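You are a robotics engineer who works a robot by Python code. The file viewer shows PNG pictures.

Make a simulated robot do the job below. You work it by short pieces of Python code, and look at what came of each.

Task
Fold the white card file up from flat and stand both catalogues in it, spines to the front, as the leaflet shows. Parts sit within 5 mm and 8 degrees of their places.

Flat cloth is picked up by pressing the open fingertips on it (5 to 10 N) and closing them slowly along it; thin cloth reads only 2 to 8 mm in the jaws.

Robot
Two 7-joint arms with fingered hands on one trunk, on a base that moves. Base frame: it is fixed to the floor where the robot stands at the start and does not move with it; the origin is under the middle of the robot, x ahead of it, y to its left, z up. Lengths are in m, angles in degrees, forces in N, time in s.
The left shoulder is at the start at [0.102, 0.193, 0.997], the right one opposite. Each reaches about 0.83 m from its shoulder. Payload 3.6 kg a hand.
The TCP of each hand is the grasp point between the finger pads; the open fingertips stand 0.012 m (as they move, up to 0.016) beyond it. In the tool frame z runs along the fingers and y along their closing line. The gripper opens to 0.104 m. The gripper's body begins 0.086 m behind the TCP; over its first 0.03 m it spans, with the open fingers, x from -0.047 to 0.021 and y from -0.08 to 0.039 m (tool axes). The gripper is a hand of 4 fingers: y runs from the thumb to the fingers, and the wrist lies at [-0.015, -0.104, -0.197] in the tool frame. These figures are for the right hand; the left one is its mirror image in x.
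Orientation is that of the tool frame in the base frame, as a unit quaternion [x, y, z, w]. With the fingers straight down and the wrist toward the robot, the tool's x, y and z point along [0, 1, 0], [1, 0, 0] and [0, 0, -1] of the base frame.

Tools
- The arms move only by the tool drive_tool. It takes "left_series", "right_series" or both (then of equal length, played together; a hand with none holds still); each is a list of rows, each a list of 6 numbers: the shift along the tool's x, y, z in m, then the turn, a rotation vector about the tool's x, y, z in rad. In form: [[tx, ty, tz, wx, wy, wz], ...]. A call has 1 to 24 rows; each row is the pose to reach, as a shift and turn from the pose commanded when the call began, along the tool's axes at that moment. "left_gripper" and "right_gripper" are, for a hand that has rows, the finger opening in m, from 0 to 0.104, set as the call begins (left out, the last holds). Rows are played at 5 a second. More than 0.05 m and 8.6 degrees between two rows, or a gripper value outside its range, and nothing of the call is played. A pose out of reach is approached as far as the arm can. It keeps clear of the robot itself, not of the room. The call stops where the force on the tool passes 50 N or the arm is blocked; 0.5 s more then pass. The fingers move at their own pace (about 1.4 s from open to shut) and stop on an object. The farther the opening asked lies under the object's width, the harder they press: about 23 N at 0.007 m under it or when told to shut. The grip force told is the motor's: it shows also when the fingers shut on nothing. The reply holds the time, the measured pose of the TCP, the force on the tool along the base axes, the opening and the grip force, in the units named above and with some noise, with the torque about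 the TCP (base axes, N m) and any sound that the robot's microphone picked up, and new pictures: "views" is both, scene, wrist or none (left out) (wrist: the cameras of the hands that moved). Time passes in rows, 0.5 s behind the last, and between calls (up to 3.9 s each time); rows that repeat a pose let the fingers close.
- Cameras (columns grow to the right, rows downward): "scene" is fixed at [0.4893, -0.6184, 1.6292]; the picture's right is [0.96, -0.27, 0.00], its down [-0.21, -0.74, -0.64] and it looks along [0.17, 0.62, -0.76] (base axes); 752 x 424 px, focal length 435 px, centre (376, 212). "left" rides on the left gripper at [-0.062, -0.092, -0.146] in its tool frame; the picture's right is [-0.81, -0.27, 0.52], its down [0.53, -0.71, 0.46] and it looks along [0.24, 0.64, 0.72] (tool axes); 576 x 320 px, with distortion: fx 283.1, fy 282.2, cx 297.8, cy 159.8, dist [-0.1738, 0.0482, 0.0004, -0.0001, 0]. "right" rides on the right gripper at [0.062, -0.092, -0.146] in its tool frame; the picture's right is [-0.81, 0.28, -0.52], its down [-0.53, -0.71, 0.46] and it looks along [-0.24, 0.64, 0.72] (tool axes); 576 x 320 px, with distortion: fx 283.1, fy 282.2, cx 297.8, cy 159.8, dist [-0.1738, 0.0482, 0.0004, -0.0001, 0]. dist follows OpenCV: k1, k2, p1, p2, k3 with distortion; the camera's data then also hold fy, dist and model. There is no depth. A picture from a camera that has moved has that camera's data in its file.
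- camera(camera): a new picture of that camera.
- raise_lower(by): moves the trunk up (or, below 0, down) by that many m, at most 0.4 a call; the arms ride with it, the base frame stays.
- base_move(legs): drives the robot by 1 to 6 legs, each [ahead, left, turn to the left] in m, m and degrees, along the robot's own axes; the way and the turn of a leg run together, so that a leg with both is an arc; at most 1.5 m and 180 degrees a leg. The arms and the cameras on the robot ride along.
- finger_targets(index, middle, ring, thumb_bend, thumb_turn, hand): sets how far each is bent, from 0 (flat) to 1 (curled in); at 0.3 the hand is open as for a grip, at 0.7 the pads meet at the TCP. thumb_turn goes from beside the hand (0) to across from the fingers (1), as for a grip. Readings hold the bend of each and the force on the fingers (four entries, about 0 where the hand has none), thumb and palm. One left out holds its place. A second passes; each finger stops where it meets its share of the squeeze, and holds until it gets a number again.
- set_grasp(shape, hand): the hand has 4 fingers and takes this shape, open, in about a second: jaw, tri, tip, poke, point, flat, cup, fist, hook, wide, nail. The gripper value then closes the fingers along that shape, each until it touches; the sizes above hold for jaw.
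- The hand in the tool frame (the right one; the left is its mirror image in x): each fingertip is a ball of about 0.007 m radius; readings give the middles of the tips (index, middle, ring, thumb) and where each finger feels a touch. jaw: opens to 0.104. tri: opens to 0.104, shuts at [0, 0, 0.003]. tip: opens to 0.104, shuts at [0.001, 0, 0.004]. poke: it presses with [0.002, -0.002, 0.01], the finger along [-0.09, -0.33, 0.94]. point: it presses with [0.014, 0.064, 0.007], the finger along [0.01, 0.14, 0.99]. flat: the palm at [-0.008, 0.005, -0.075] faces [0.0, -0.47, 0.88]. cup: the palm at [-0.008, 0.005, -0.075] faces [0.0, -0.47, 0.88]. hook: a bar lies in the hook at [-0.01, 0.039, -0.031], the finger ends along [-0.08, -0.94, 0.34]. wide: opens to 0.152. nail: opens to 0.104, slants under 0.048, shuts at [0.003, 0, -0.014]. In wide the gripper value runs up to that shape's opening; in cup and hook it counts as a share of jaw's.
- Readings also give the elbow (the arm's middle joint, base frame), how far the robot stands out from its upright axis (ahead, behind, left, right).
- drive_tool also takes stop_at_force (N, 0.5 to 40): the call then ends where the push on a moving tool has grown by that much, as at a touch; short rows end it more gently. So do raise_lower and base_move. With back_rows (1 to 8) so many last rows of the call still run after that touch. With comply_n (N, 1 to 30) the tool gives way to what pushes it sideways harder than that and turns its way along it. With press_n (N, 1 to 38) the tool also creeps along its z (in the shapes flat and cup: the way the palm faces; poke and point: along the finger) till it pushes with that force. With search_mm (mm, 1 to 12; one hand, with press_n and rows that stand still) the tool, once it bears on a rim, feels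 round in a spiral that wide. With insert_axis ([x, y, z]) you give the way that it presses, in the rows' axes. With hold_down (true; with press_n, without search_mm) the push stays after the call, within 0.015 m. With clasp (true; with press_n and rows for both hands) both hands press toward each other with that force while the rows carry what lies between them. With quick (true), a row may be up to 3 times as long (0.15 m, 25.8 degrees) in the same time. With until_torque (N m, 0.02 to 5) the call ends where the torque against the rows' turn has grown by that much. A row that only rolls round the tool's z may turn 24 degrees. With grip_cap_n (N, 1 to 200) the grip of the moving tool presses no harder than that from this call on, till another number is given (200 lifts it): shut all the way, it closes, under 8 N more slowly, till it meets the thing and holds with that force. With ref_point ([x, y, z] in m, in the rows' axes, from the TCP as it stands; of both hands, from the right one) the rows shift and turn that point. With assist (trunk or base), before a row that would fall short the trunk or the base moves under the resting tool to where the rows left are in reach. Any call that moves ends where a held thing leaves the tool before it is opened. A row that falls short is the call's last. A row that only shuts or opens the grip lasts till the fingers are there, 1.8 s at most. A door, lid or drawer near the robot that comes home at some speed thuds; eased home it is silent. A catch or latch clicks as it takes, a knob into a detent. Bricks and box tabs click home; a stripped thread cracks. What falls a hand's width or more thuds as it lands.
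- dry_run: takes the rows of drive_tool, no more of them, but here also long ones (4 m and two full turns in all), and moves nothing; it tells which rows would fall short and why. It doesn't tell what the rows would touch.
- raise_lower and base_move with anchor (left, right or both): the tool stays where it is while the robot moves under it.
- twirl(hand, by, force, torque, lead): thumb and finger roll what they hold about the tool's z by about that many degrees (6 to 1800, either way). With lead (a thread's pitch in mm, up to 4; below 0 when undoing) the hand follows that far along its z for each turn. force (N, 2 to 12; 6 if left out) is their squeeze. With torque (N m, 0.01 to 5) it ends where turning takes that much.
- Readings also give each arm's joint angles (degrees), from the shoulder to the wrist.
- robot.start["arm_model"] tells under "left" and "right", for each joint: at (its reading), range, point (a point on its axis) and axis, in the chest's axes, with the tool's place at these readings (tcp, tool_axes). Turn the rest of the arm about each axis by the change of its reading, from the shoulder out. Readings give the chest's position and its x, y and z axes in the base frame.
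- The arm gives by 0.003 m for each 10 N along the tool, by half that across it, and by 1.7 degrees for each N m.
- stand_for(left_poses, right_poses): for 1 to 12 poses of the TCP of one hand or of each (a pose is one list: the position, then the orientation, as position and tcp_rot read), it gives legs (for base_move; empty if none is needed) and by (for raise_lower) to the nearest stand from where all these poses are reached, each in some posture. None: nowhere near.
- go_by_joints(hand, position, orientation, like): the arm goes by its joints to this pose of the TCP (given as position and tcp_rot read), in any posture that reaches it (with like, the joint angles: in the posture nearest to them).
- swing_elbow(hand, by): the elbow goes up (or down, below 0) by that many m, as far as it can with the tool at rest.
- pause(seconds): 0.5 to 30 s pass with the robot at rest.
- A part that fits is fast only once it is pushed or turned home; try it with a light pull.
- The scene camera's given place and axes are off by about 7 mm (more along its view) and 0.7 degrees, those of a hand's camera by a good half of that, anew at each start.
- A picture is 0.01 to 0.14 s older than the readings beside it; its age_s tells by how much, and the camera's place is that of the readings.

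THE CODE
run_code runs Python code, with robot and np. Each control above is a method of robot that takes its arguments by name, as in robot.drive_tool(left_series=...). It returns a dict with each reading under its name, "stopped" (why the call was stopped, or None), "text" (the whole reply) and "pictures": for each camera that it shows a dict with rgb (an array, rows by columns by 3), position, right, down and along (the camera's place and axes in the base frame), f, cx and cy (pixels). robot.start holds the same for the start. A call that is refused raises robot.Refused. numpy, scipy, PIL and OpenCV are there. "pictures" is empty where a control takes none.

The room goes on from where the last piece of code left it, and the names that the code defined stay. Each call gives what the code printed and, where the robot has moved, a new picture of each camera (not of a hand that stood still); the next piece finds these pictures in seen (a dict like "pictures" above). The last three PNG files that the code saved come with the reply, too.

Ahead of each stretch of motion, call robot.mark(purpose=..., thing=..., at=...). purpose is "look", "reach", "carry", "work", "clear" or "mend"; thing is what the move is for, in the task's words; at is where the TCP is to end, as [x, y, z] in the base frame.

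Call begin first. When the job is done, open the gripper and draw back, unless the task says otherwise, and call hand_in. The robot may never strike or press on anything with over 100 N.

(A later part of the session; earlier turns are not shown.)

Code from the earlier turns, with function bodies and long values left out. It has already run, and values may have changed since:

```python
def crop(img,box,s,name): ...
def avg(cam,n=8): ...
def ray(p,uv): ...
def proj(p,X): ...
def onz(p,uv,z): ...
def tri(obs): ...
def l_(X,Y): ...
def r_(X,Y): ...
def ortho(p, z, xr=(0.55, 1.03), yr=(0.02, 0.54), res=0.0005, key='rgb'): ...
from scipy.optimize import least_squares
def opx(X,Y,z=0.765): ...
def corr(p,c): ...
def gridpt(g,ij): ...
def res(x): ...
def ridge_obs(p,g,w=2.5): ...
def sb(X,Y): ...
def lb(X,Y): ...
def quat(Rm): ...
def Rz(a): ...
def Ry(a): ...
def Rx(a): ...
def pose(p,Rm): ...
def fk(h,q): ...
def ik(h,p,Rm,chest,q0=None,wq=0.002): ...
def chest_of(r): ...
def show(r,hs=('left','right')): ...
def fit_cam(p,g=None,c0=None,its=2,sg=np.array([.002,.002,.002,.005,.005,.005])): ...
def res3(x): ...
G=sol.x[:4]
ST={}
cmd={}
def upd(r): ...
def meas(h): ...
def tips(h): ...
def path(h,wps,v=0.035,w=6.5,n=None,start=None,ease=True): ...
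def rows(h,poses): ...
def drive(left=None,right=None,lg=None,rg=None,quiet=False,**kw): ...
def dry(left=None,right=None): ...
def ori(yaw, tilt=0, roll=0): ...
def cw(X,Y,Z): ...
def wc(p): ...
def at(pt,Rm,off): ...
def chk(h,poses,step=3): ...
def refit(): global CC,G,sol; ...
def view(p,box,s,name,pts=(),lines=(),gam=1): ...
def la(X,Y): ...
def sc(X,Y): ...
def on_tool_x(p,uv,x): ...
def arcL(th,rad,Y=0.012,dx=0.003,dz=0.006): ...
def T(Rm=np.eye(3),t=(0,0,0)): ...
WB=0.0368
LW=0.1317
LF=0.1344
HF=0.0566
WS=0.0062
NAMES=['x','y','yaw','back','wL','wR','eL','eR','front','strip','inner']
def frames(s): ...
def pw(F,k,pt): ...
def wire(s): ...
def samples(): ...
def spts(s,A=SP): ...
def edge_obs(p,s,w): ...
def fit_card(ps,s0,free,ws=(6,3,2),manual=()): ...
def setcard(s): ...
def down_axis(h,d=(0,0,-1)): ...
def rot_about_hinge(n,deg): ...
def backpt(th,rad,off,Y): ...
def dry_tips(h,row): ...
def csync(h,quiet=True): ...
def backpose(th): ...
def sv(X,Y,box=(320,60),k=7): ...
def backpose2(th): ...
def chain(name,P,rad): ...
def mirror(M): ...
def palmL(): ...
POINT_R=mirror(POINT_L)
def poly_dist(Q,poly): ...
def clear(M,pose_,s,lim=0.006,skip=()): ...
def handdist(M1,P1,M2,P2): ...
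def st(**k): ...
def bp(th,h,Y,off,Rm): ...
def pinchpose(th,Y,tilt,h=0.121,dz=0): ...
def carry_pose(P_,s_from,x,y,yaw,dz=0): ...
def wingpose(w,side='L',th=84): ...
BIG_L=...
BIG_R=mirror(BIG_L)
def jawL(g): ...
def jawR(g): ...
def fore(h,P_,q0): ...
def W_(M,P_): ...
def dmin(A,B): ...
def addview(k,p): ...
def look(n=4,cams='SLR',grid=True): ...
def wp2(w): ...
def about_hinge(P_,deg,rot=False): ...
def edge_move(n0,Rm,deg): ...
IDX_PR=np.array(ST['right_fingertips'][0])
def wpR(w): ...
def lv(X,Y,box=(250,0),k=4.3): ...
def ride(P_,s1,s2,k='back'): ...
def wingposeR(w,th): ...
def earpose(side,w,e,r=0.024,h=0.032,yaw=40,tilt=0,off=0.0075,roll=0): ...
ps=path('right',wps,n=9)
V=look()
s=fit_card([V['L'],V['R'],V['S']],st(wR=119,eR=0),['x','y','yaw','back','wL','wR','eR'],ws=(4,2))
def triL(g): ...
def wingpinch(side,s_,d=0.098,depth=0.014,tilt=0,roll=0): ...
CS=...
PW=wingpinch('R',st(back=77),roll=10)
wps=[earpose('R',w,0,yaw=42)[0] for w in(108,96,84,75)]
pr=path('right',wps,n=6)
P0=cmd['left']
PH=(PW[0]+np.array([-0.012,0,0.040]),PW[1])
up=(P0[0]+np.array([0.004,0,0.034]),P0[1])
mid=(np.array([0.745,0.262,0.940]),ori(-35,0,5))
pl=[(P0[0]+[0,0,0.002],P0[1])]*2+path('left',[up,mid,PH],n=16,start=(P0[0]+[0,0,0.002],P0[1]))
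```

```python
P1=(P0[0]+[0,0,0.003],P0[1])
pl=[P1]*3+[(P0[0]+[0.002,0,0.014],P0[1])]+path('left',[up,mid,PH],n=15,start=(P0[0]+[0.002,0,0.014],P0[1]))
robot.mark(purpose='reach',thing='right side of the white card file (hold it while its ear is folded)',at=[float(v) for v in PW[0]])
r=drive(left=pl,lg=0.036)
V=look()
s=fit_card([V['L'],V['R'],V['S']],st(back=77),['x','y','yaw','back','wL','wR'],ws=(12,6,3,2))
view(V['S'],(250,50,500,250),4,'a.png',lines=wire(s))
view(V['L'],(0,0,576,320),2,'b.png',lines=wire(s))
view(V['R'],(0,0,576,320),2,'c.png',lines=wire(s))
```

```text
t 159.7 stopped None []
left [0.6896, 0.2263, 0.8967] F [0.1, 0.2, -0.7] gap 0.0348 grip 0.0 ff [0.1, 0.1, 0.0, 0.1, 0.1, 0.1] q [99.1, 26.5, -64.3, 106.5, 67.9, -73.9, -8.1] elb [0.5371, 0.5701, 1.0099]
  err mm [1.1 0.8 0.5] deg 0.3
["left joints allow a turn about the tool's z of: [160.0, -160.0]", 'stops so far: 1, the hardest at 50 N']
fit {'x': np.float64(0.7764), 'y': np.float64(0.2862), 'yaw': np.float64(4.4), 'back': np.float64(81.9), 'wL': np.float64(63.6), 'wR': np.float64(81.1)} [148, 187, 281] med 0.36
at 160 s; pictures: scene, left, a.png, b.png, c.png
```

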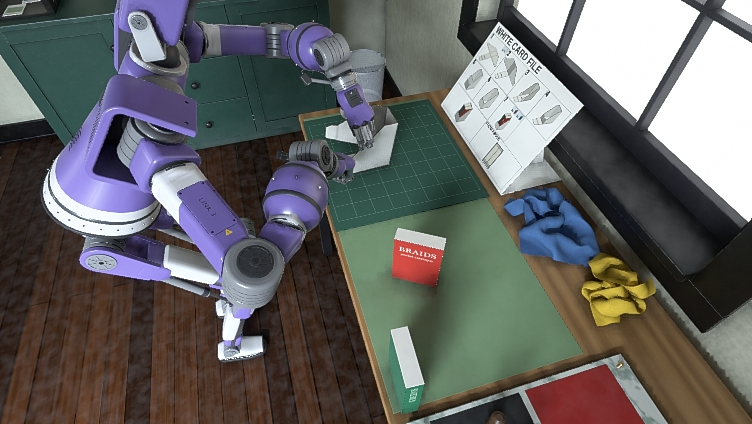

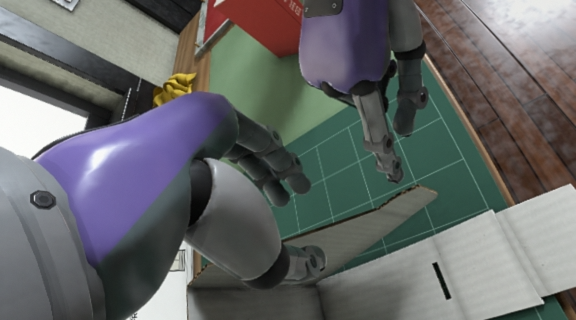

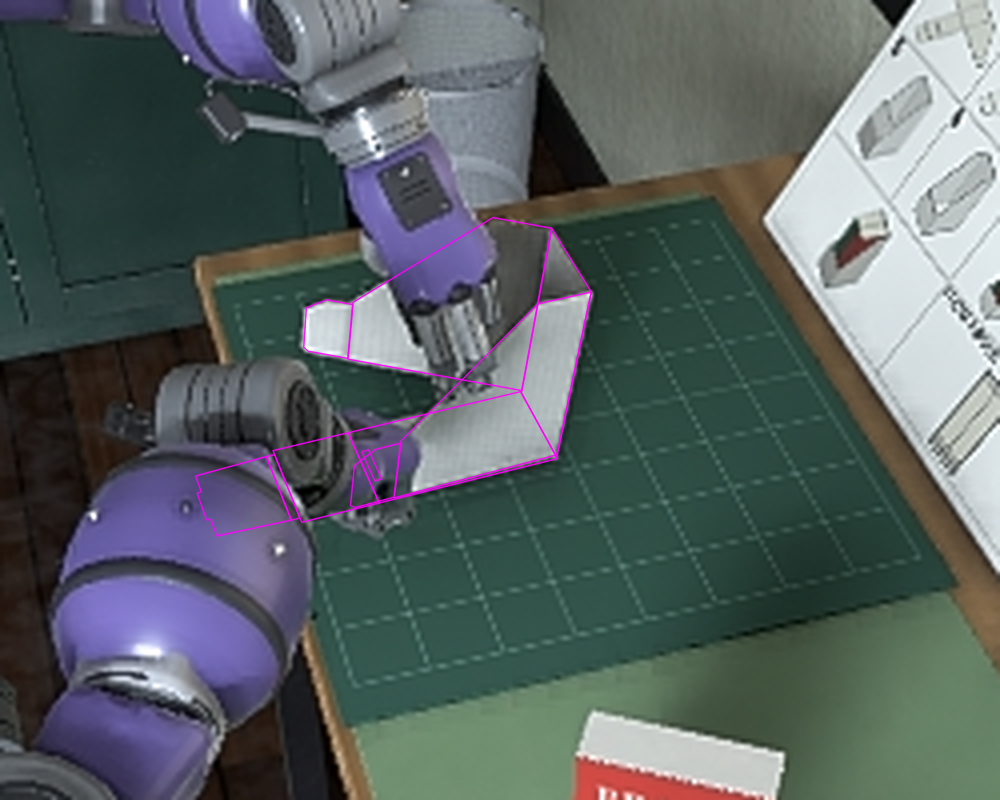

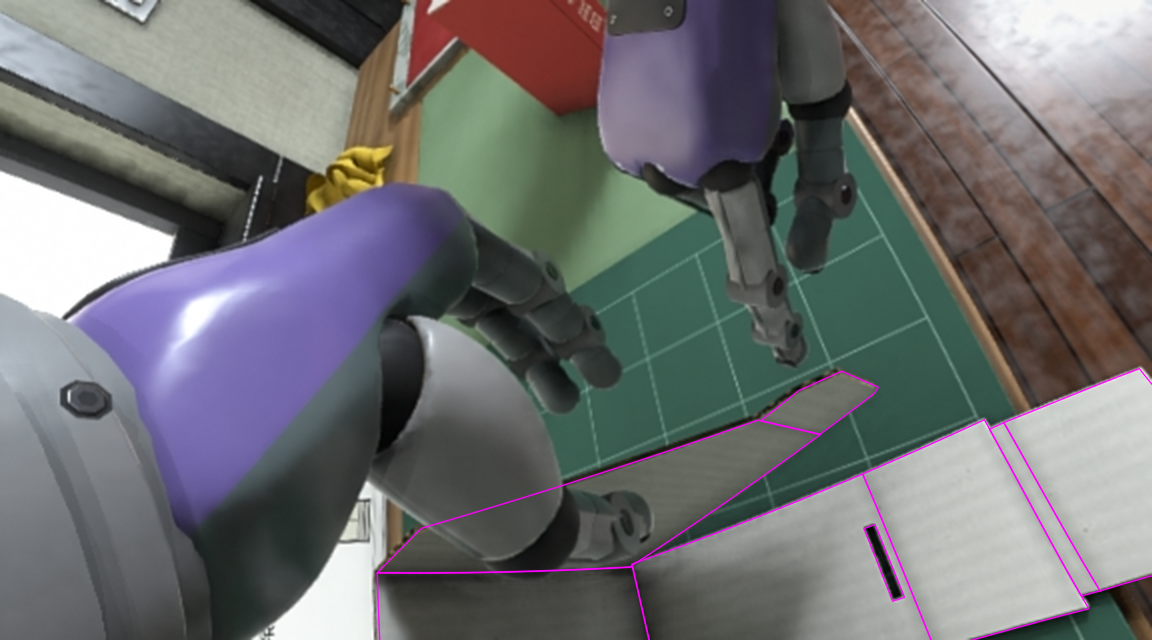

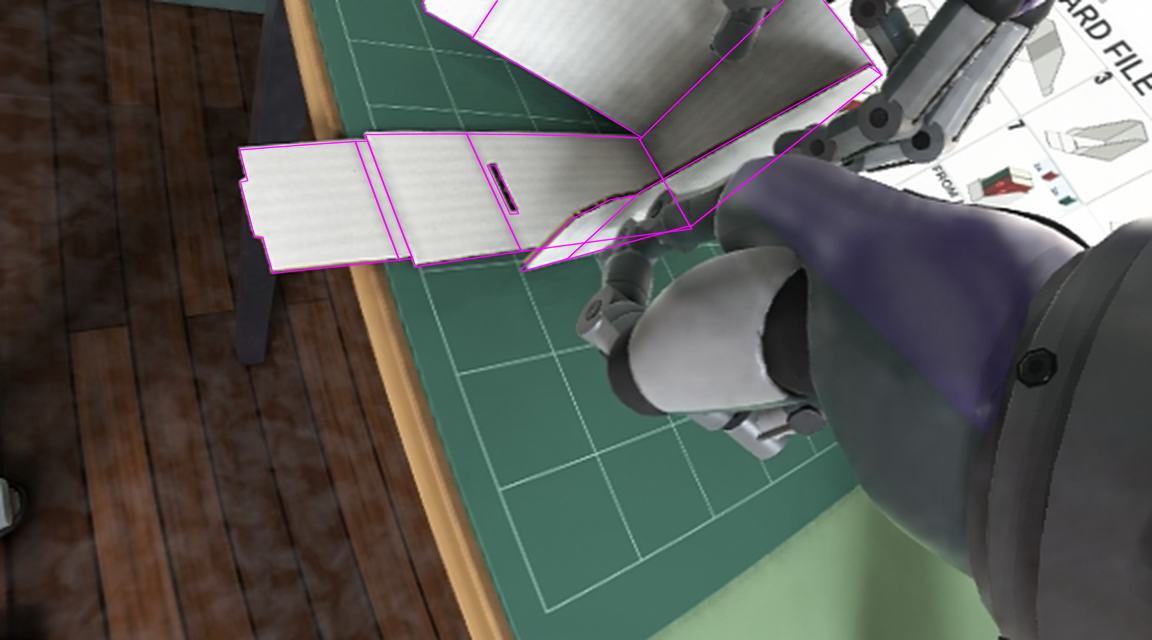

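```python
CS=s.copy(); setcard(CS)
PW=wingpinch('R',CS,roll=12,d=0.100); PW=(PW[0],Rz(-2)@PW[1])
print(clear(triL(0.0),PW,CS,0.008))
r=drive(left=path('left',[PW],n=4),lg=0.02,quiet=True)
r=drive(left=[PW]*3,lg=0.0)
print(ST['left_fingertips'])
V=look()
s=fit_card([V['L'],V['R'],V['S']],CS,['x','y','yaw','back','wL','wR'],ws=(10,6,3,2))
view(V['L'],(0,0,576,320),2,'b.png',lines=wire(s))
view(V['R'],(0,0,576,320),2,'c.png',lines=wire(s))
```

```text
{'th2-wR': -3.0, 'idx2-wR': 0.8, 'mid2-wR': 1.4, 'ring2-wR': 2.6, 'ring1-wR': 5.3}
t 162.7 stopped None []
left [0.6925, 0.2251, 0.8482] F [-0.6, -1.0, 0.0] gap 0.0 grip 22.9 ff [10.7, 8.3, 0.0, 0.0, 18.8, 0.1] q [93.5, 27.3, -66.6, 105.5, 62.9, -67.8, -12.3] elb [0.5262, 0.5717, 0.9835]
  err mm [0.5 0.  0.8] deg 0.3
["left joints allow a turn about the tool's z of: [170.0, -90.0]", 'stops so far: 1, the hardest at 50 N']
[[-0.0049, 0.0047, 0.0049], [0.0106, 0.005, 0.0031], [0.0251, -0.0077, -0.0611], [0.0005, -0.0071, 0.0023]]
fit {'x': np.float64(0.7748), 'y': np.float64(0.2968), 'yaw': np.float64(6.5), 'back': np.float64(80.7), 'wL': np.float64(57.9), 'wR': np.float64(78.0)} [132, 128, 265] med 0.49
at 163 s; pictures: scene, left, b.png, c.png
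```

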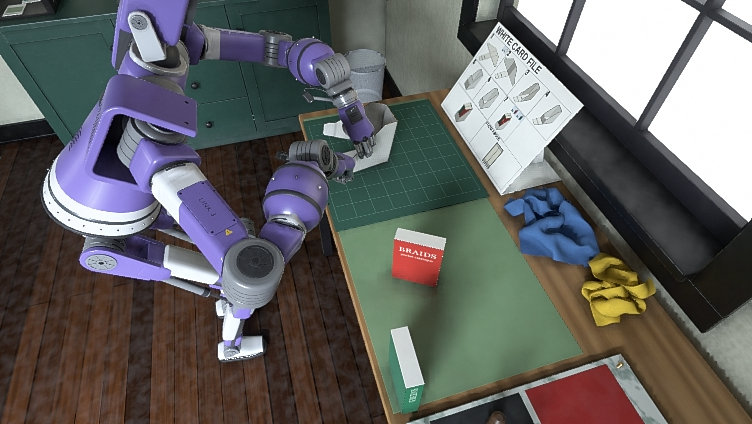

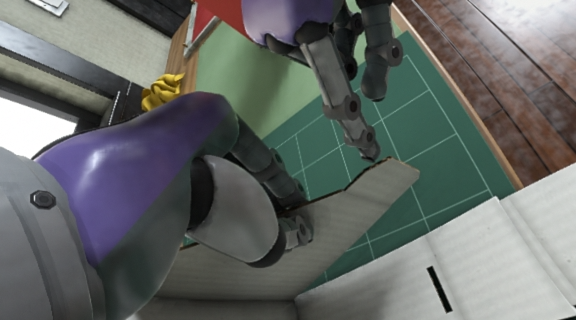

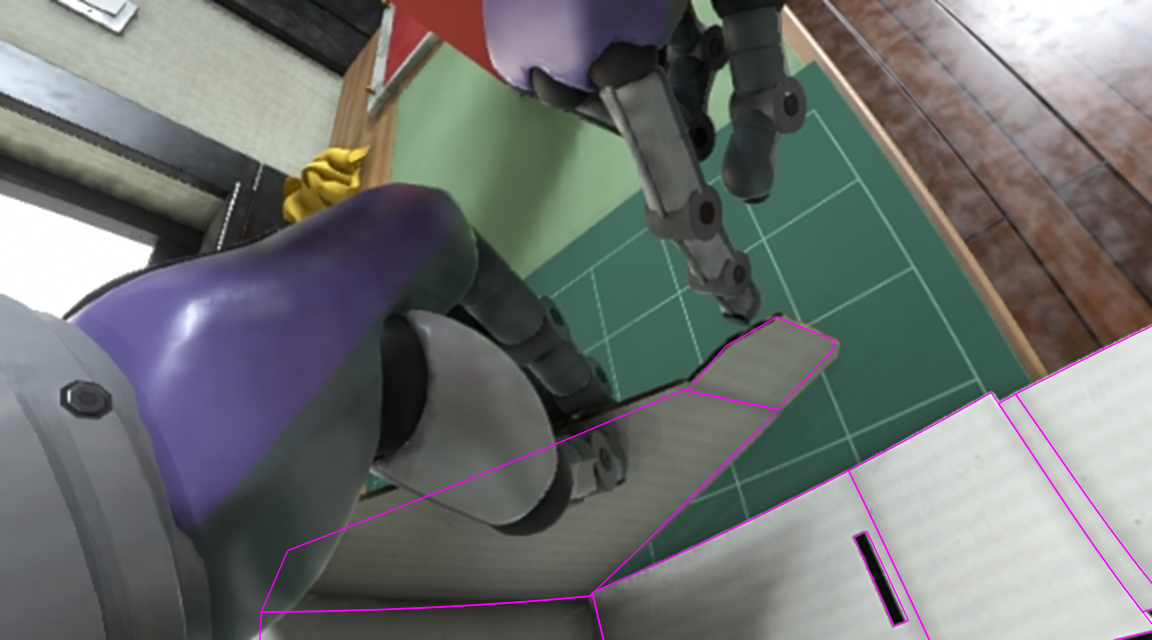

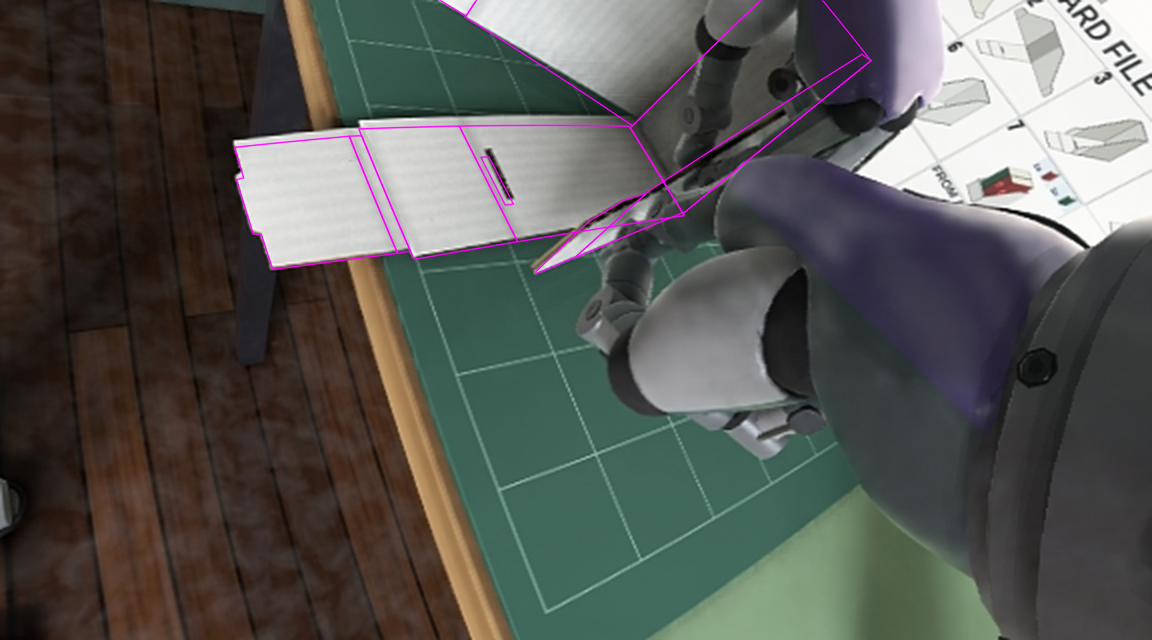

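```python
NAMES=list(NAMES[:11])+['roll','pitch','dz']
CS=np.r_[CS[:11],0,0,0]
def frames(s):
    s=np.r_[s,0,0,0][:14] if len(s)<14 else s
    B=T(Rz(s[2])@Ry(s[12])@Rx(s[11]),(s[0],s[1],G[2]+0.0008+s[13]+0.0384*abs(np.sin(np.radians(s[11]))))); F={'floor':B}
    F['back']=B@T(Ry(-s[3]))
    for n,sg,w,e in(('L',1,s[4],s[6]),('R',-1,s[5],s[7])):
        F['w'+n]=F['back']@T(Rx(sg*w),(0,sg*WB,0)); F['e'+n]=F['w'+n]@T(Rx(sg*e),(0,sg*LW,0))
    F['front']=B@T(Ry(s[8]),(-LF,0,0)); F['strip']=F['front']@T(Ry(s[9]),(-HF,0,0)); F['inner']=F['strip']@T(Ry(s[10]),(-WS,0,0))
    return F
def fit_card(ps,s0,free,ws=(6,3,2),manual=(),quiet=False):
    s=np.array(s0,float); ix=[NAMES.index(f) for f in free]; sc_=np.array([.02,.02,10]+[30]*8+[5,3,.005])[ix]
    for w in ws:
        O=[edge_obs(p,s,w) for p in ps] if w else [np.zeros((0,5))]*len(ps); s00=s.copy()
        def f(x):
            t=s.copy();t[ix]=x;W=spts(t);F=frames(t)
            return np.concatenate([((proj(p,W[o[:,0].astype(int)])-o[:,1:3])*o[:,3:]).sum(1)/0.6 for p,o in zip(ps,O) if len(o)]+[(proj(p,pw(F,k,q))[0]-uv)/0.4 for p,k,q,uv in manual]+[(x-s00[ix])/sc_])
        so=least_squares(f,s[ix],loss='cauchy' if w else 'linear',x_scale=sc_); s[ix]=so.x
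    if not quiet: print('fit',{NAMES[i]:float(round(s[i],4 if i in(0,1,13) else 1)) for i in ix},[len(o) for o in O],'med',round(np.median(np.abs(so.fun))*.6,2))
    return s
s0=np.r_[s[:11],5,0,0]
s=fit_card([V['L'],V['R'],V['S']],s0,['x','y','yaw','back','wL','wR','roll'],ws=(10,6,3,2))
view(V['L'],(0,0,576,320),2,'b.png',lines=wire(s))
view(V['R'],(0,0,576,320),2,'c.png',lines=wire(s))
Fq=frames(s)
for t in tips('left'): print(np.round(np.linalg.inv(Fq['wR'])@np.r_[t,1],4))
```

```text
fit {'x': 0.7738, 'y': 0.2978, 'yaw': 6.8, 'back': 81.4, 'wL': 65.0, 'wR': 78.9, 'roll': 4.8} [134, 188, 263] med 0.37
[ 0.0644 -0.1063 -0.0038  1.    ]
[ 0.0714 -0.0924 -0.0052  1.    ]
[ 0.1356 -0.0986  0.0132  1.    ]
[ 0.0678 -0.1007  0.0077  1.    ]
at 163 s; pictures: b.png, c.png
```

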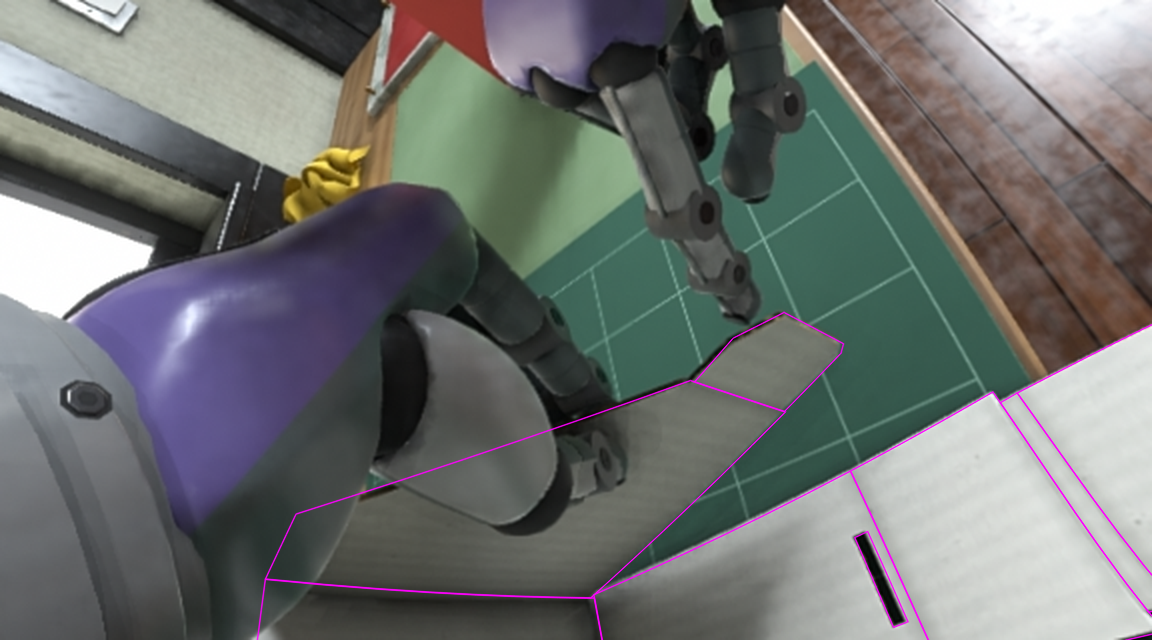

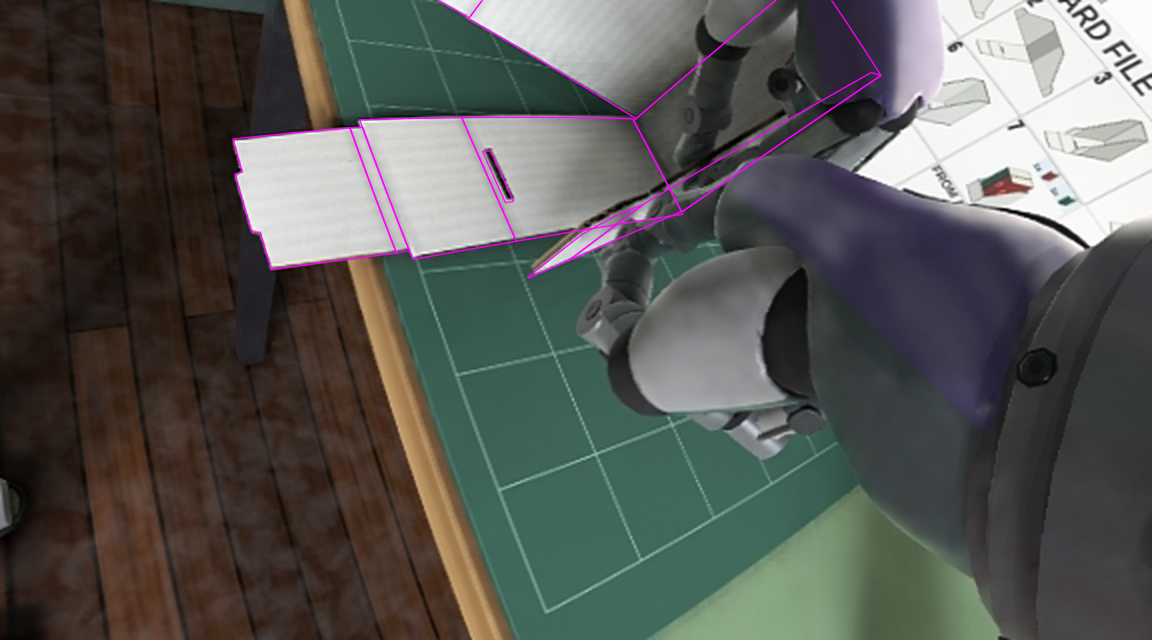

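```python
CS=s.copy(); setcard(CS)
def yawR(e): return np.interp(e,[0,45,90,135],[40,38,28,16])
es=[-8,10,30,50,70,90,105]
ps=[earpose('R',CS[5],e,r=0.022,h=0.037,yaw=yawR(e),off=0.006)[0] for e in es]
for e,p in zip(es,ps):
    print(e,np.round(p[0],3),clear(POINT_R,p,st(eR=max(e,0)),0.005),handdist(triL(0),cmd['left'],POINT_R,p),handdist(BIG_L,cmd['left'],BIG_R,p))
robot.mark(purpose='work',thing='right ear of the white card file (fold it in)',at=[float(v) for v in ps[-1][0]])
r=drive(right=ps)
print(ST['left_finger forces'],ST['left_fingertips'])
V=look()
s=fit_card([V['L'],V['R'],V['S']],st(eR=95),['x','y','yaw','back','wL','wR','roll','eR'],ws=(12,6,3,2))
view(V['L'],(0,0,576,320),2,'b.png',lines=wire(s))
view(V['R'],(0,0,576,320),2,'c.png',lines=wire(s))
```

```text
-8 [0.611 0.146 0.821] {'idx2-eR': 3.6} 28 137
10 [0.607 0.152 0.822] {'idx2-eR': 1.3} 26 132
30 [0.604 0.16  0.823] {'idx2-eR': 1.5} 22 125
50 [0.603 0.169 0.823] {'idx2-eR': 1.4} 18 115
70 [0.603 0.179 0.823] {'idx2-eR': 0.9} 15 101
90 [0.604 0.188 0.823] {'idx2-eR': 0.3} 12 87
105 [0.606 0.194 0.822] {'idx2-eR': -0.2} 10 75
t 164.7 stopped None []
right [0.6062, 0.1937, 0.8223] F [-3.8, -2.7, 0.5] gap 0.0959 grip 0.1 ff [3.5, 0.0, 0.0, 0.0, 0.0, 0.0] q [82.7, 49.0, -68.4, 136.0, -142.1, 76.2, -130.2] elb [0.4475, -0.1514, 0.977]
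  err mm [-0.2  0.1  0.4] deg 0.2
["right joints allow a turn about the tool's z of: [80.0, -30.0]", 'stops so far: 1, the hardest at 50 N']
[4.7, 13.0, 0.1, 0.0, 21.1, 0.1] [[-0.009, -0.0016, 0.0017], [0.0106, 0.007, 0.004], [0.0251, -0.0029, -0.0666], [0.0048, -0.008, 0.003]]
fit {'x': 0.8004, 'y': 0.2607, 'yaw': -27.3, 'back': 76.1, 'wL': 65.9, 'wR': 80.2, 'roll': 15.5, 'eR': 179.5} [104, 196, 326] med 0.37
at 165 s; pictures: scene, right, b.png, c.png
```

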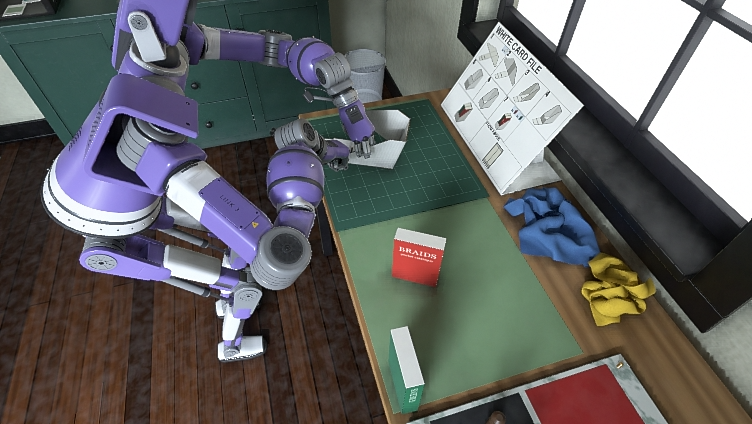

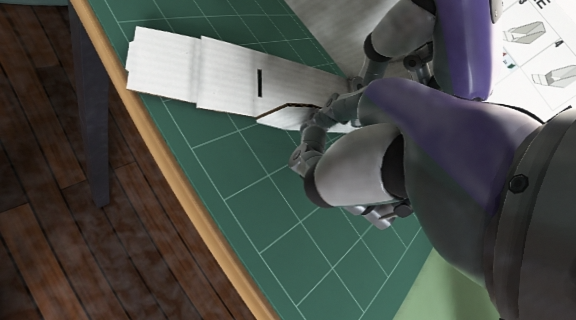

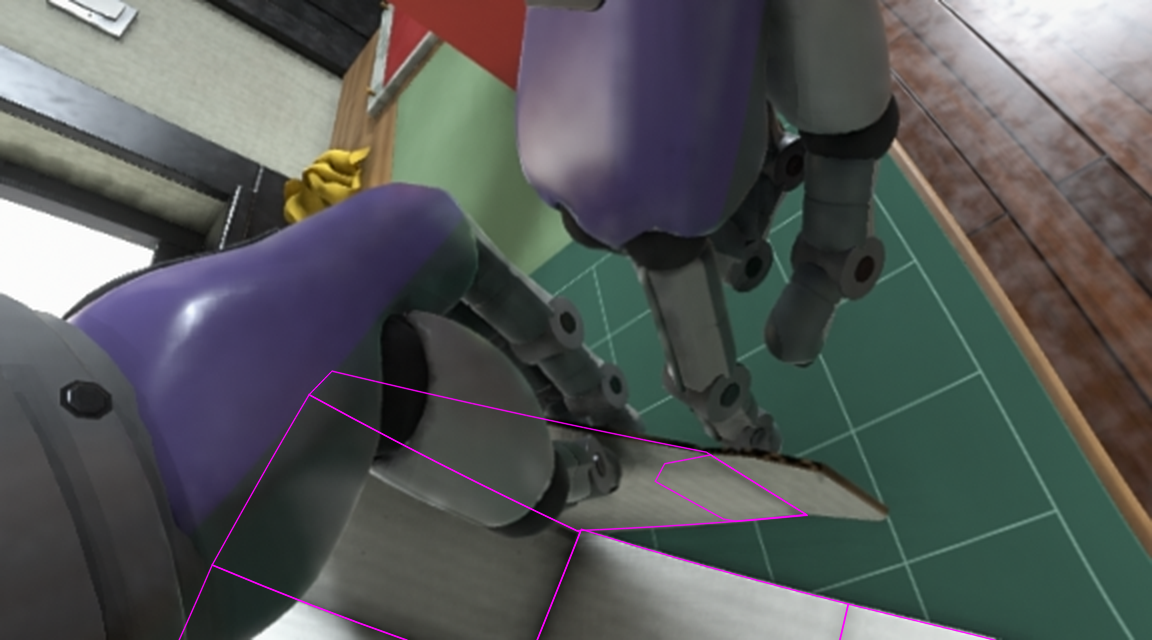

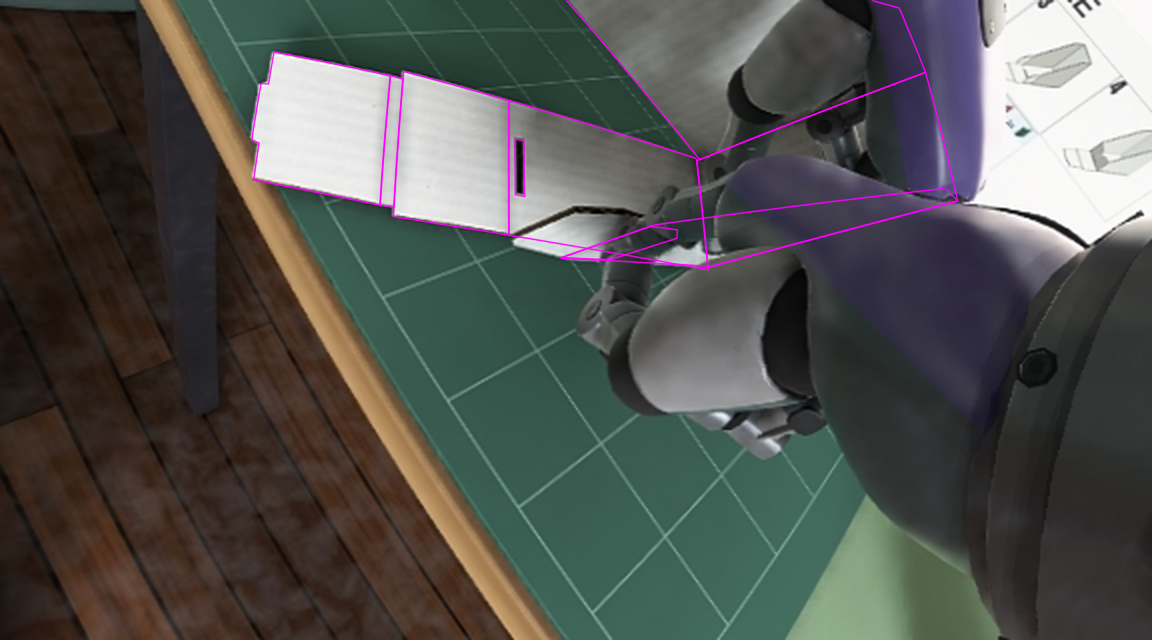

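```python
s[7]=8
s=fit_card([V['L'],V['R'],V['S']],s,['x','y','yaw','back','wL','wR','roll','eR','pitch','dz'],ws=(8,4,2))
view(V['L'],(0,0,576,320),2,'b.png',lines=wire(s),pts=[tips('right')[0]])
view(V['R'],(0,0,576,320),2,'c.png',lines=wire(s))
Fq=frames(s)
for t in tips('left'): print(np.round(np.linalg.inv(Fq['wR'])@np.r_[t,1],4))
print('ridx in ear',np.round(np.linalg.inv(Fq['eR'])@np.r_[tips('right')[0],1],4))
print({k:v for k,v in ST.items() if 'touch' in k or 'torque' in k or 'bend' in k})
print(r['text'])
```

```text
fit {'x': 0.8006, 'y': 0.2615, 'yaw': -26.9, 'back': 76.6, 'wL': 64.4, 'wR': 80.1, 'roll': 15.4, 'eR': 11.5, 'pitch': 0.7, 'dz': -0.0014} [120, 207, 321] med 0.27
[ 0.0666 -0.1094 -0.006   1.    ]
[ 0.0718 -0.0886 -0.0039  1.    ]
[ 0.1365 -0.106   0.0244  1.    ]
[ 0.0665 -0.1     0.0061  1.    ]
ridx in ear [ 0.0394 -0.0049 -0.0154  1.    ]
{'left_ft_torque': [0.03, -0.04, -0.13], 'left_bend': [0.72, 0.7, 1.0, 0.69, 1.0], 'right_ft_torque': [0.01, -0.05, 0.03], 'right_bend': [0.31, 1.0, 1.0, 0.99, 0.87], 'right_touch': [[0.0161, 0.0649, -0.0182], None, None, None], 'left_touch': [[-0.0067, -0.0047, 0.0015], [0.0118, 0.0036, 0.0039], None, [0.0025, -0.0044, 0.0029]]}
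time_s: 164.7
left_position: [0.6937, 0.2269, 0.8487]
left_tcp_rot: [0.99, 0.096, 0.104, -0.023]
left_ft_force: [3.1, 2.2, 0.7]
left_ft_torque: [0.03, -0.04, -0.13]
left_finger_gap: 0.0
left_gripper_force: 22.5
left_shape: tri
left_bend: [0.72, 0.7, 1.0, 0.69, 1.0]
left_finger forces: [4.7, 13.0, 0.1, 0.0, 21.1, 0.1]
left_fingertips: [[-0.009, -0.0016, 0.0017], [0.0106, 0.007, 0.004], [0.0251, -0.0029, -0.0666], [0.0048, -0.008, 0.003]]
left_touch: [[-0.0067, -0.0047, 0.0015], [0.0118, 0.0036, 0.0039], -, [0.0025, -0.0044, 0.0029]]
left_joint angles: [93.6, 27.3, -66.6, 105.3, 63.0, -67.8, -12.8]
left_elbow: [0.5255, 0.5721, 0.9847]
right_position: [0.6062, 0.1937, 0.8223]
right_tcp_rot: [0.493, 0.87, 0.001, 0.0]
right_ft_force: [-3.8, -2.7, 0.5]
right_ft_torque: [0.01, -0.05, 0.03]
right_finger_gap: 0.0959
right_gripper_force: 0.1
right_shape: point
right_bend: [0.31, 1.0, 1.0, 0.99, 0.87]
right_finger forces: [3.5, 0.0, 0.0, 0.0, 0.0, 0.0]
right_fingertips: [[0.0129, 0.0602, -0.0006], [-0.0101, -0.0067, -0.0567], [-0.025, -0.0085, -0.0629], [0.0175, 0.0309, -0.0278]]
right_touch: [[0.0161, 0.0649, -0.0182], -, -, -]
right_joint angles: [82.7, 49.0, -68.4, 136.0, -142.1, 76.2, -130.2]
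right_elbow: [0.4475, -0.1514, 0.977]
right joints allow a turn about the tool's z of: [80.0, -30.0]
trunk travel left (down, up): [-0.342, 0.194]
robot x, y, heading: [0.1869, 0.2648, 0.2]
stands out: [0.544, 0.275, 0.381, 0.481]
chest position: [0.2493, 0.2591, 1.1222]
chest axes: [[0.848, 0.0011, -0.53], [-0.0014, 1.0, 0.0], [0.53, 0.0007, 0.848]]
stops so far: 1, the hardest at 50 N
at 165 s; pictures: b.png, c.png
```

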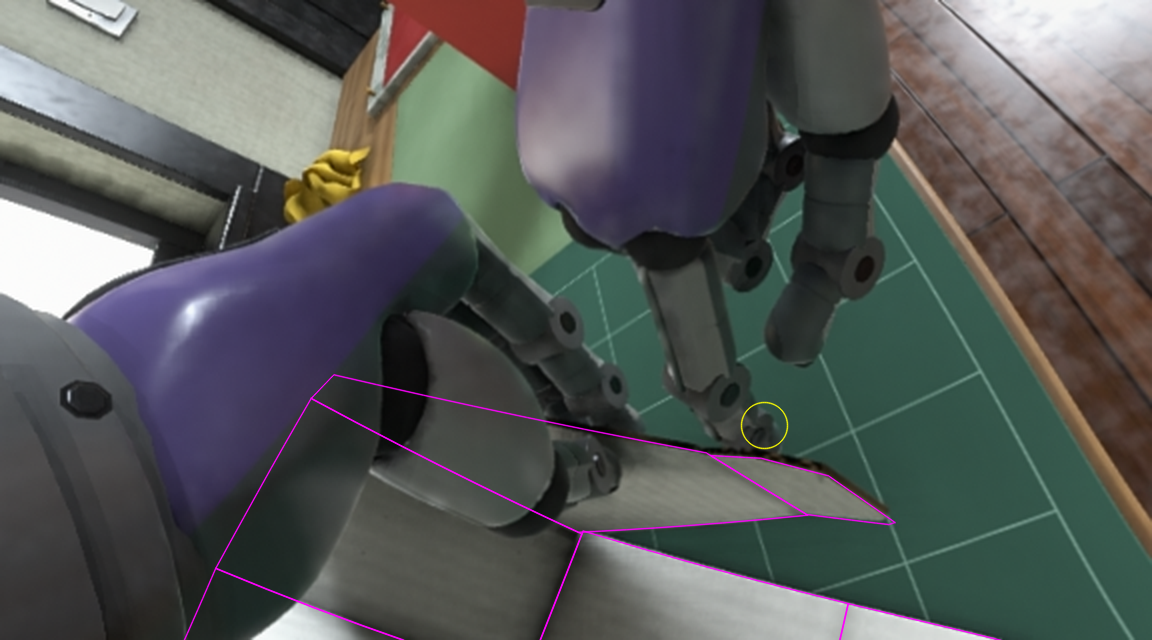

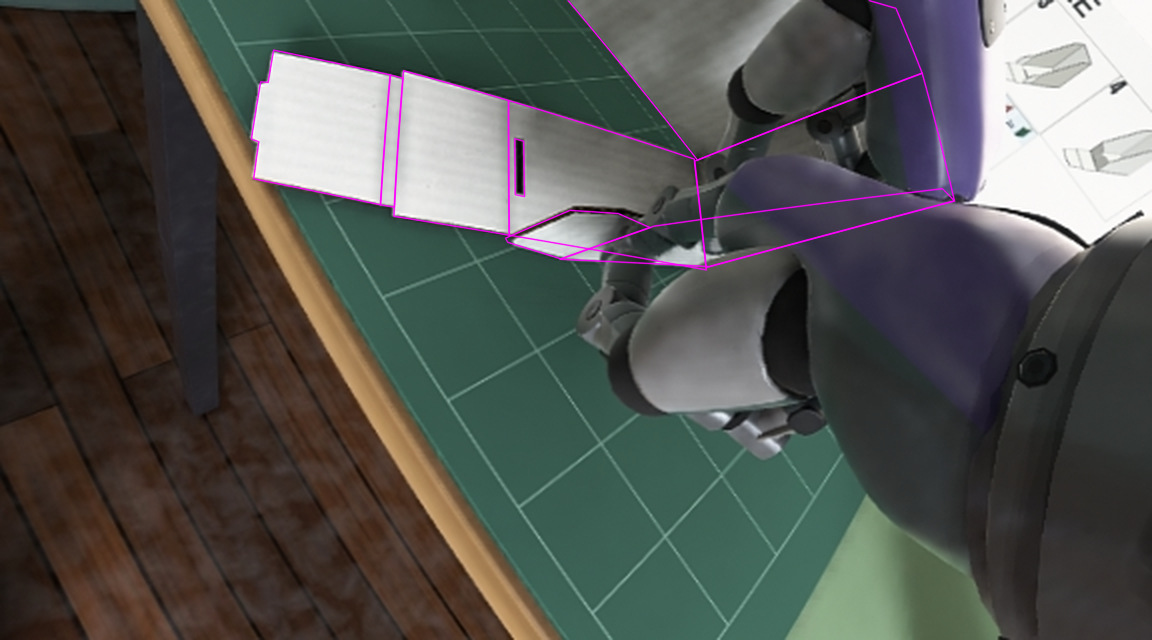

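```python
F0=frames(CS)
print(np.round(np.linalg.inv(F0['wR'])@np.r_[tips('right')[0],1],4))
def ab(a,b,yw,h=0.039,side='R',F=None,d0=0.1,tilt=0):
    sg=1 if side=='L' else -1
    return at(pw(F or F0,'w'+side,(h,sg*(d0+a/1000),b/1000)),ori(yw,tilt),IDX_PR)
ps=[ab(40,20,32),ab(48,20,33),ab(52,23,34),ab(51,27,34),ab(47,31,34),ab(43,32,33)]
r=drive(right=ps)
print(ST['left_finger forces'],ST['left_ft_torque'],ST['right_touch'])
V=look()
for y0,ro,e0 in((-5,8,70),(-15,10,45)):
    s0=ride0=None
    t=CS.copy(); Pp=pw(F0,'wR',(0.068,-0.1,0)); o=Pp[:2]+(Rz(y0-CS[2])@np.r_[CS[:2]-Pp[:2],0])[:2]; t[:3]=[o[0],o[1],y0]; t[11]=ro; t[7]=e0
    s=fit_card([V['L'],V['R'],V['S']],t,['x','y','yaw','back','wL','wR','roll','eR'],ws=(14,8,4,2))
view(V['L'],(0,0,576,320),2,'b.png',lines=wire(s),pts=[tips('right')[0]])
view(V['R'],(0,0,576,320),2,'c.png',lines=wire(s))
```

```text
[ 0.0383 -0.1349  0.0208  1.    ]
t 166.7 stopped None []
right [0.5957, 0.1955, 0.825] F [-1.6, -2.2, 0.1] gap 0.0959 grip 0.0 ff [2.5, 0.0, 0.0, 0.1, 0.0, 0.1] q [84.1, 49.9, -69.5, 138.1, -141.2, 75.9, -130.3] elb [0.4485, -0.1554, 0.9816]
  err mm [ 0.5 -1.4 -1.3] deg 0.2
["right joints allow a turn about the tool's z of: [90.0, -30.0]", 'stops so far: 1, the hardest at 50 N']
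[7.0, 14.7, 0.7, 0.0, 24.0, 0.1] [0.03, 0.0, -0.15] [[0.0193, 0.0659, -0.0023], None, None, None]
fit {'x': 0.801, 'y': 0.2679, 'yaw': -26.4, 'back': 76.6, 'wL': 66.7, 'wR': 72.3, 'roll': 10.8, 'eR': 34.3} [127, 192, 293] med 0.29
fit {'x': 0.8011, 'y': 0.2677, 'yaw': -26.4, 'back': 76.6, 'wL': 66.6, 'wR': 72.2, 'roll': 10.7, 'eR': 34.1} [124, 191, 306] med 0.32
at 168 s; pictures: scene, right, b.png, c.png
```

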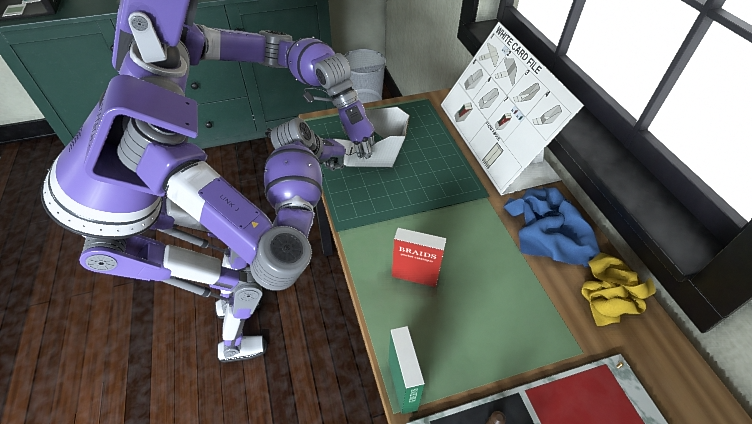

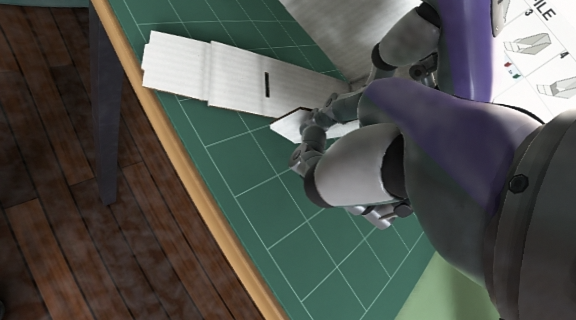

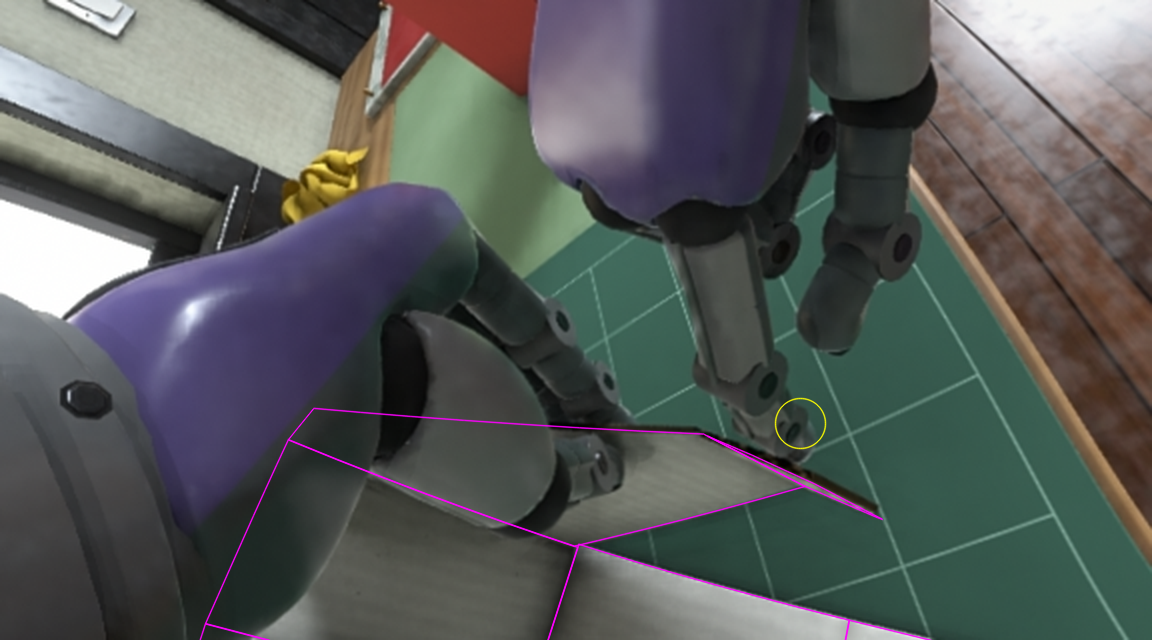

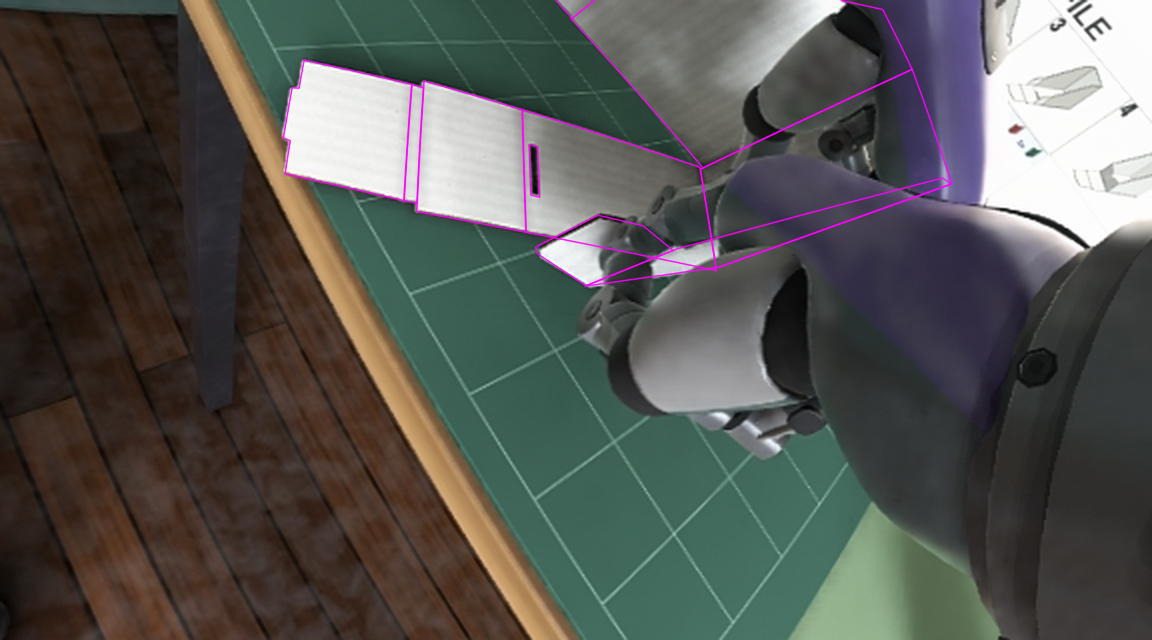

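```python
def touchw(h,i):
    p,Rm=meas(h); t=ST[h+'_touch'][i]; return None if t is None else p+Rm@np.array(t)
def inpanel(s_,k,p): return np.round((np.linalg.inv(frames(s_)[k])@np.r_[p,1])[:3]*1000,1)
print('tip',inpanel(s,'eR',tips('right')[0]),'touch',inpanel(s,'eR',touchw('right',0)))
Fq=frames(s)
print('crease in F0',inpanel(CS,'wR',pw(Fq,'eR',(0.04,0,0))),'tip',inpanel(CS,'wR',tips('right')[0]))
for e in(50,70,90,110,130,140):
    t=s.copy(); t[7]=e; c=pw(frames(t),'eR',(0.039,-0.024,-0.009)); print(e,inpanel(CS,'wR',c))
```

```text
tip [ 36.8 -17.  -14.5] touch [ 37.6 -20.9  -7. ]
crease in F0 [  41.4 -125.1   21.1] tip [  37.7 -146.    28.8]
50 [  42.9 -140.1   41.8]
70 [  44.3 -132.2   45.5]
90 [  45.3 -123.4   46.4]
110 [  45.7 -114.8   44.2]
130 [  45.4 -107.4   39.2]
140 [  45.  -104.4   35.8]
at 168 s; pictures: none, as the robot has not moved
```

```python
def hd2(M1,P1,M2,P2):
    A=P1[0]+np.array([m[1] for m in M1])@P1[1].T; B=P2[0]+np.array([m[1] for m in M2])@P2[1].T
    D=np.linalg.norm(A[:,None]-B[None],axis=2)-np.array([m[2] for m in M1])[:,None]-np.array([m[2] for m in M2])[None]
    i,j=np.unravel_index(D.argmin(),D.shape); return round(float(D.min()*1000)),M1[i][0],M2[j][0]
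for tl in(0,-8,-15):
  for a,b,yw in[(41,39,32),(35,41,30),(28,40,28),(22,36,26),(17,30,24)]:
    P_=ab(a,b,yw,tilt=tl); q,e,pp=ik('right',*P_,chest_of(ST),ST['right_joint angles'])
    print(tl,a,b,hd2(triL(0),cmd['left'],POINT_R,P_),hd2(BIG_L,cmd['left'],BIG_R,P_),np.round(q),round(e,1))
```

```text
0 41 39 (17, 'palm0', 'palm0') (76, 'cam', 'base') [  85.   47.  -70.  138. -142.   79. -128.] 0.0
0 35 41 (14, 'palm0', 'palm0') (69, 'cam', 'base') [  85.   45.  -70.  137. -143.   81. -126.] 0.0
0 28 40 (11, 'palm0', 'palm0') (60, 'cam', 'cam') [  85.   44.  -70.  136. -144.   82. -125.] 0.0
0 22 36 (7, 'palm0', 'palm0') (54, 'cam', 'cam') [  85.   43.  -70.  135. -145.   83. -123.] 0.0
0 17 30 (4, 'palm0', 'palm0') (48, 'cam', 'cam') [  84.   43.  -70.  135. -146.   84. -122.] 0.0
-8 41 39 (27, 'palm0', 'palm0') (93, 'cam', 'base') [  78.   51.  -71.  141. -155.   71. -126.] 0.0
-8 35 41 (24, 'palm0', 'palm0') (85, 'cam', 'base') [  78.   49.  -71.  140. -156.   74. -124.] 0.0
-8 28 40 (20, 'palm0', 'palm0') (79, 'cam', 'base') [  80.   48.  -73.  139. -157.   75. -122.] 0.0
-8 22 36 (17, 'palm0', 'palm0') (76, 'cam', 'cam') [  80.   47.  -73.  138. -158.   77. -120.] 0.0
-8 17 30 (14, 'palm0', 'palm0') (71, 'cam', 'cam') [  80.   46.  -73.  138. -159.   78. -119.] 0.0
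-15 41 39 (35, 'palm0', 'palm0') (109, 'cam', 'base') [  51.   46.  -48.  142. -164.   68. -141.] 0.0
-15 35 41 (33, 'palm0', 'palm0') (101, 'cam', 'base') [  38.   31.  -32.  141. -164.   75. -159.] 2.8
-15 28 40 (29, 'palm0', 'palm0') (95, 'cam', 'base') [  44.   35.  -38.  140. -164.   74. -150.] 7.1
-15 22 36 (26, 'th2', 'idx1') (91, 'cam', 'base') [  52.   40.  -46.  139. -164.   74. -141.] 10.2
-15 17 30 (20, 'th2', 'idx1') (90, 'cam', 'base') [  62.   45.  -56.  138. -164.   73. -131.] 12.5
at 168 s; pictures: none, as the robot has not moved
```

```python
ps=[ab(44,36,33,tilt=-1),ab(41,40,31,tilt=-3),ab(35,42,30,tilt=-4),ab(29,41,28,tilt=-5)]
r=drive(right=ps)
print(ST['left_finger forces'],ST['left_ft_torque'],ST['right_touch'])
V=look()
for e0 in(60,90):
    t=s.copy(); t[7]=e0
    s_=fit_card([V['L'],V['R'],V['S']],t,['x','y','yaw','back','wL','wR','roll','eR'],ws=(14,8,4,2))
s=s_
view(V['L'],(0,0,576,320),2,'b.png',lines=wire(s),pts=[tips('right')[0]])
view(V['R'],(0,0,576,320),2,'c.png',lines=wire(s))
print('tip',inpanel(s,'eR',tips('right')[0]),'touch',inpanel(s,'eR',touchw('right',0)))
print('crease in F0',inpanel(CS,'wR',pw(frames(s),'eR',(0.04,0,0))),'tip',inpanel(CS,'wR',tips('right')[0]))
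```

```text
t 169.0 stopped None []
right [0.6029, 0.2143, 0.82] F [0.3, 0.8, -0.1] gap 0.0 grip 0.0 ff [0.0, 0.0, 0.1, 0.1, 0.0, 0.0] q [80.6, 46.0, -70.7, 138.5, -152.6, 78.2, -123.2] elb [0.4484, -0.1362, 0.9609]
  err mm [1.  0.2 0. ] deg 0.4
["right joints allow a turn about the tool's z of: [40.0, -40.0]", 'stops so far: 1, the hardest at 50 N']
[11.8, 2.8, 0.0, 0.0, 14.8, 0.0] [0.02, 0.03, -0.02] [[0.0193, 0.0659, -0.0023], None, None, None]
fit {'x': 0.8066, 'y': 0.266, 'yaw': -24.9, 'back': 74.5, 'wL': 91.6, 'wR': 71.7, 'roll': 19.3, 'eR': 80.3} [18, 17, 26] med 0.8
fit {'x': 0.8047, 'y': 0.2702, 'yaw': -22.2, 'back': 75.6, 'wL': 91.2, 'wR': 73.5, 'roll': 21.0, 'eR': 80.6} [22, 17, 26] med 0.68
tip [ 33.5 -34.6  -6.7] touch [ 32.6 -38.7  -9.1]
crease in F0 [  36.2 -124.6    6. ] tip [  41.4 -125.2   41.5]
at 170 s; pictures: scene, right, b.png, c.png
```

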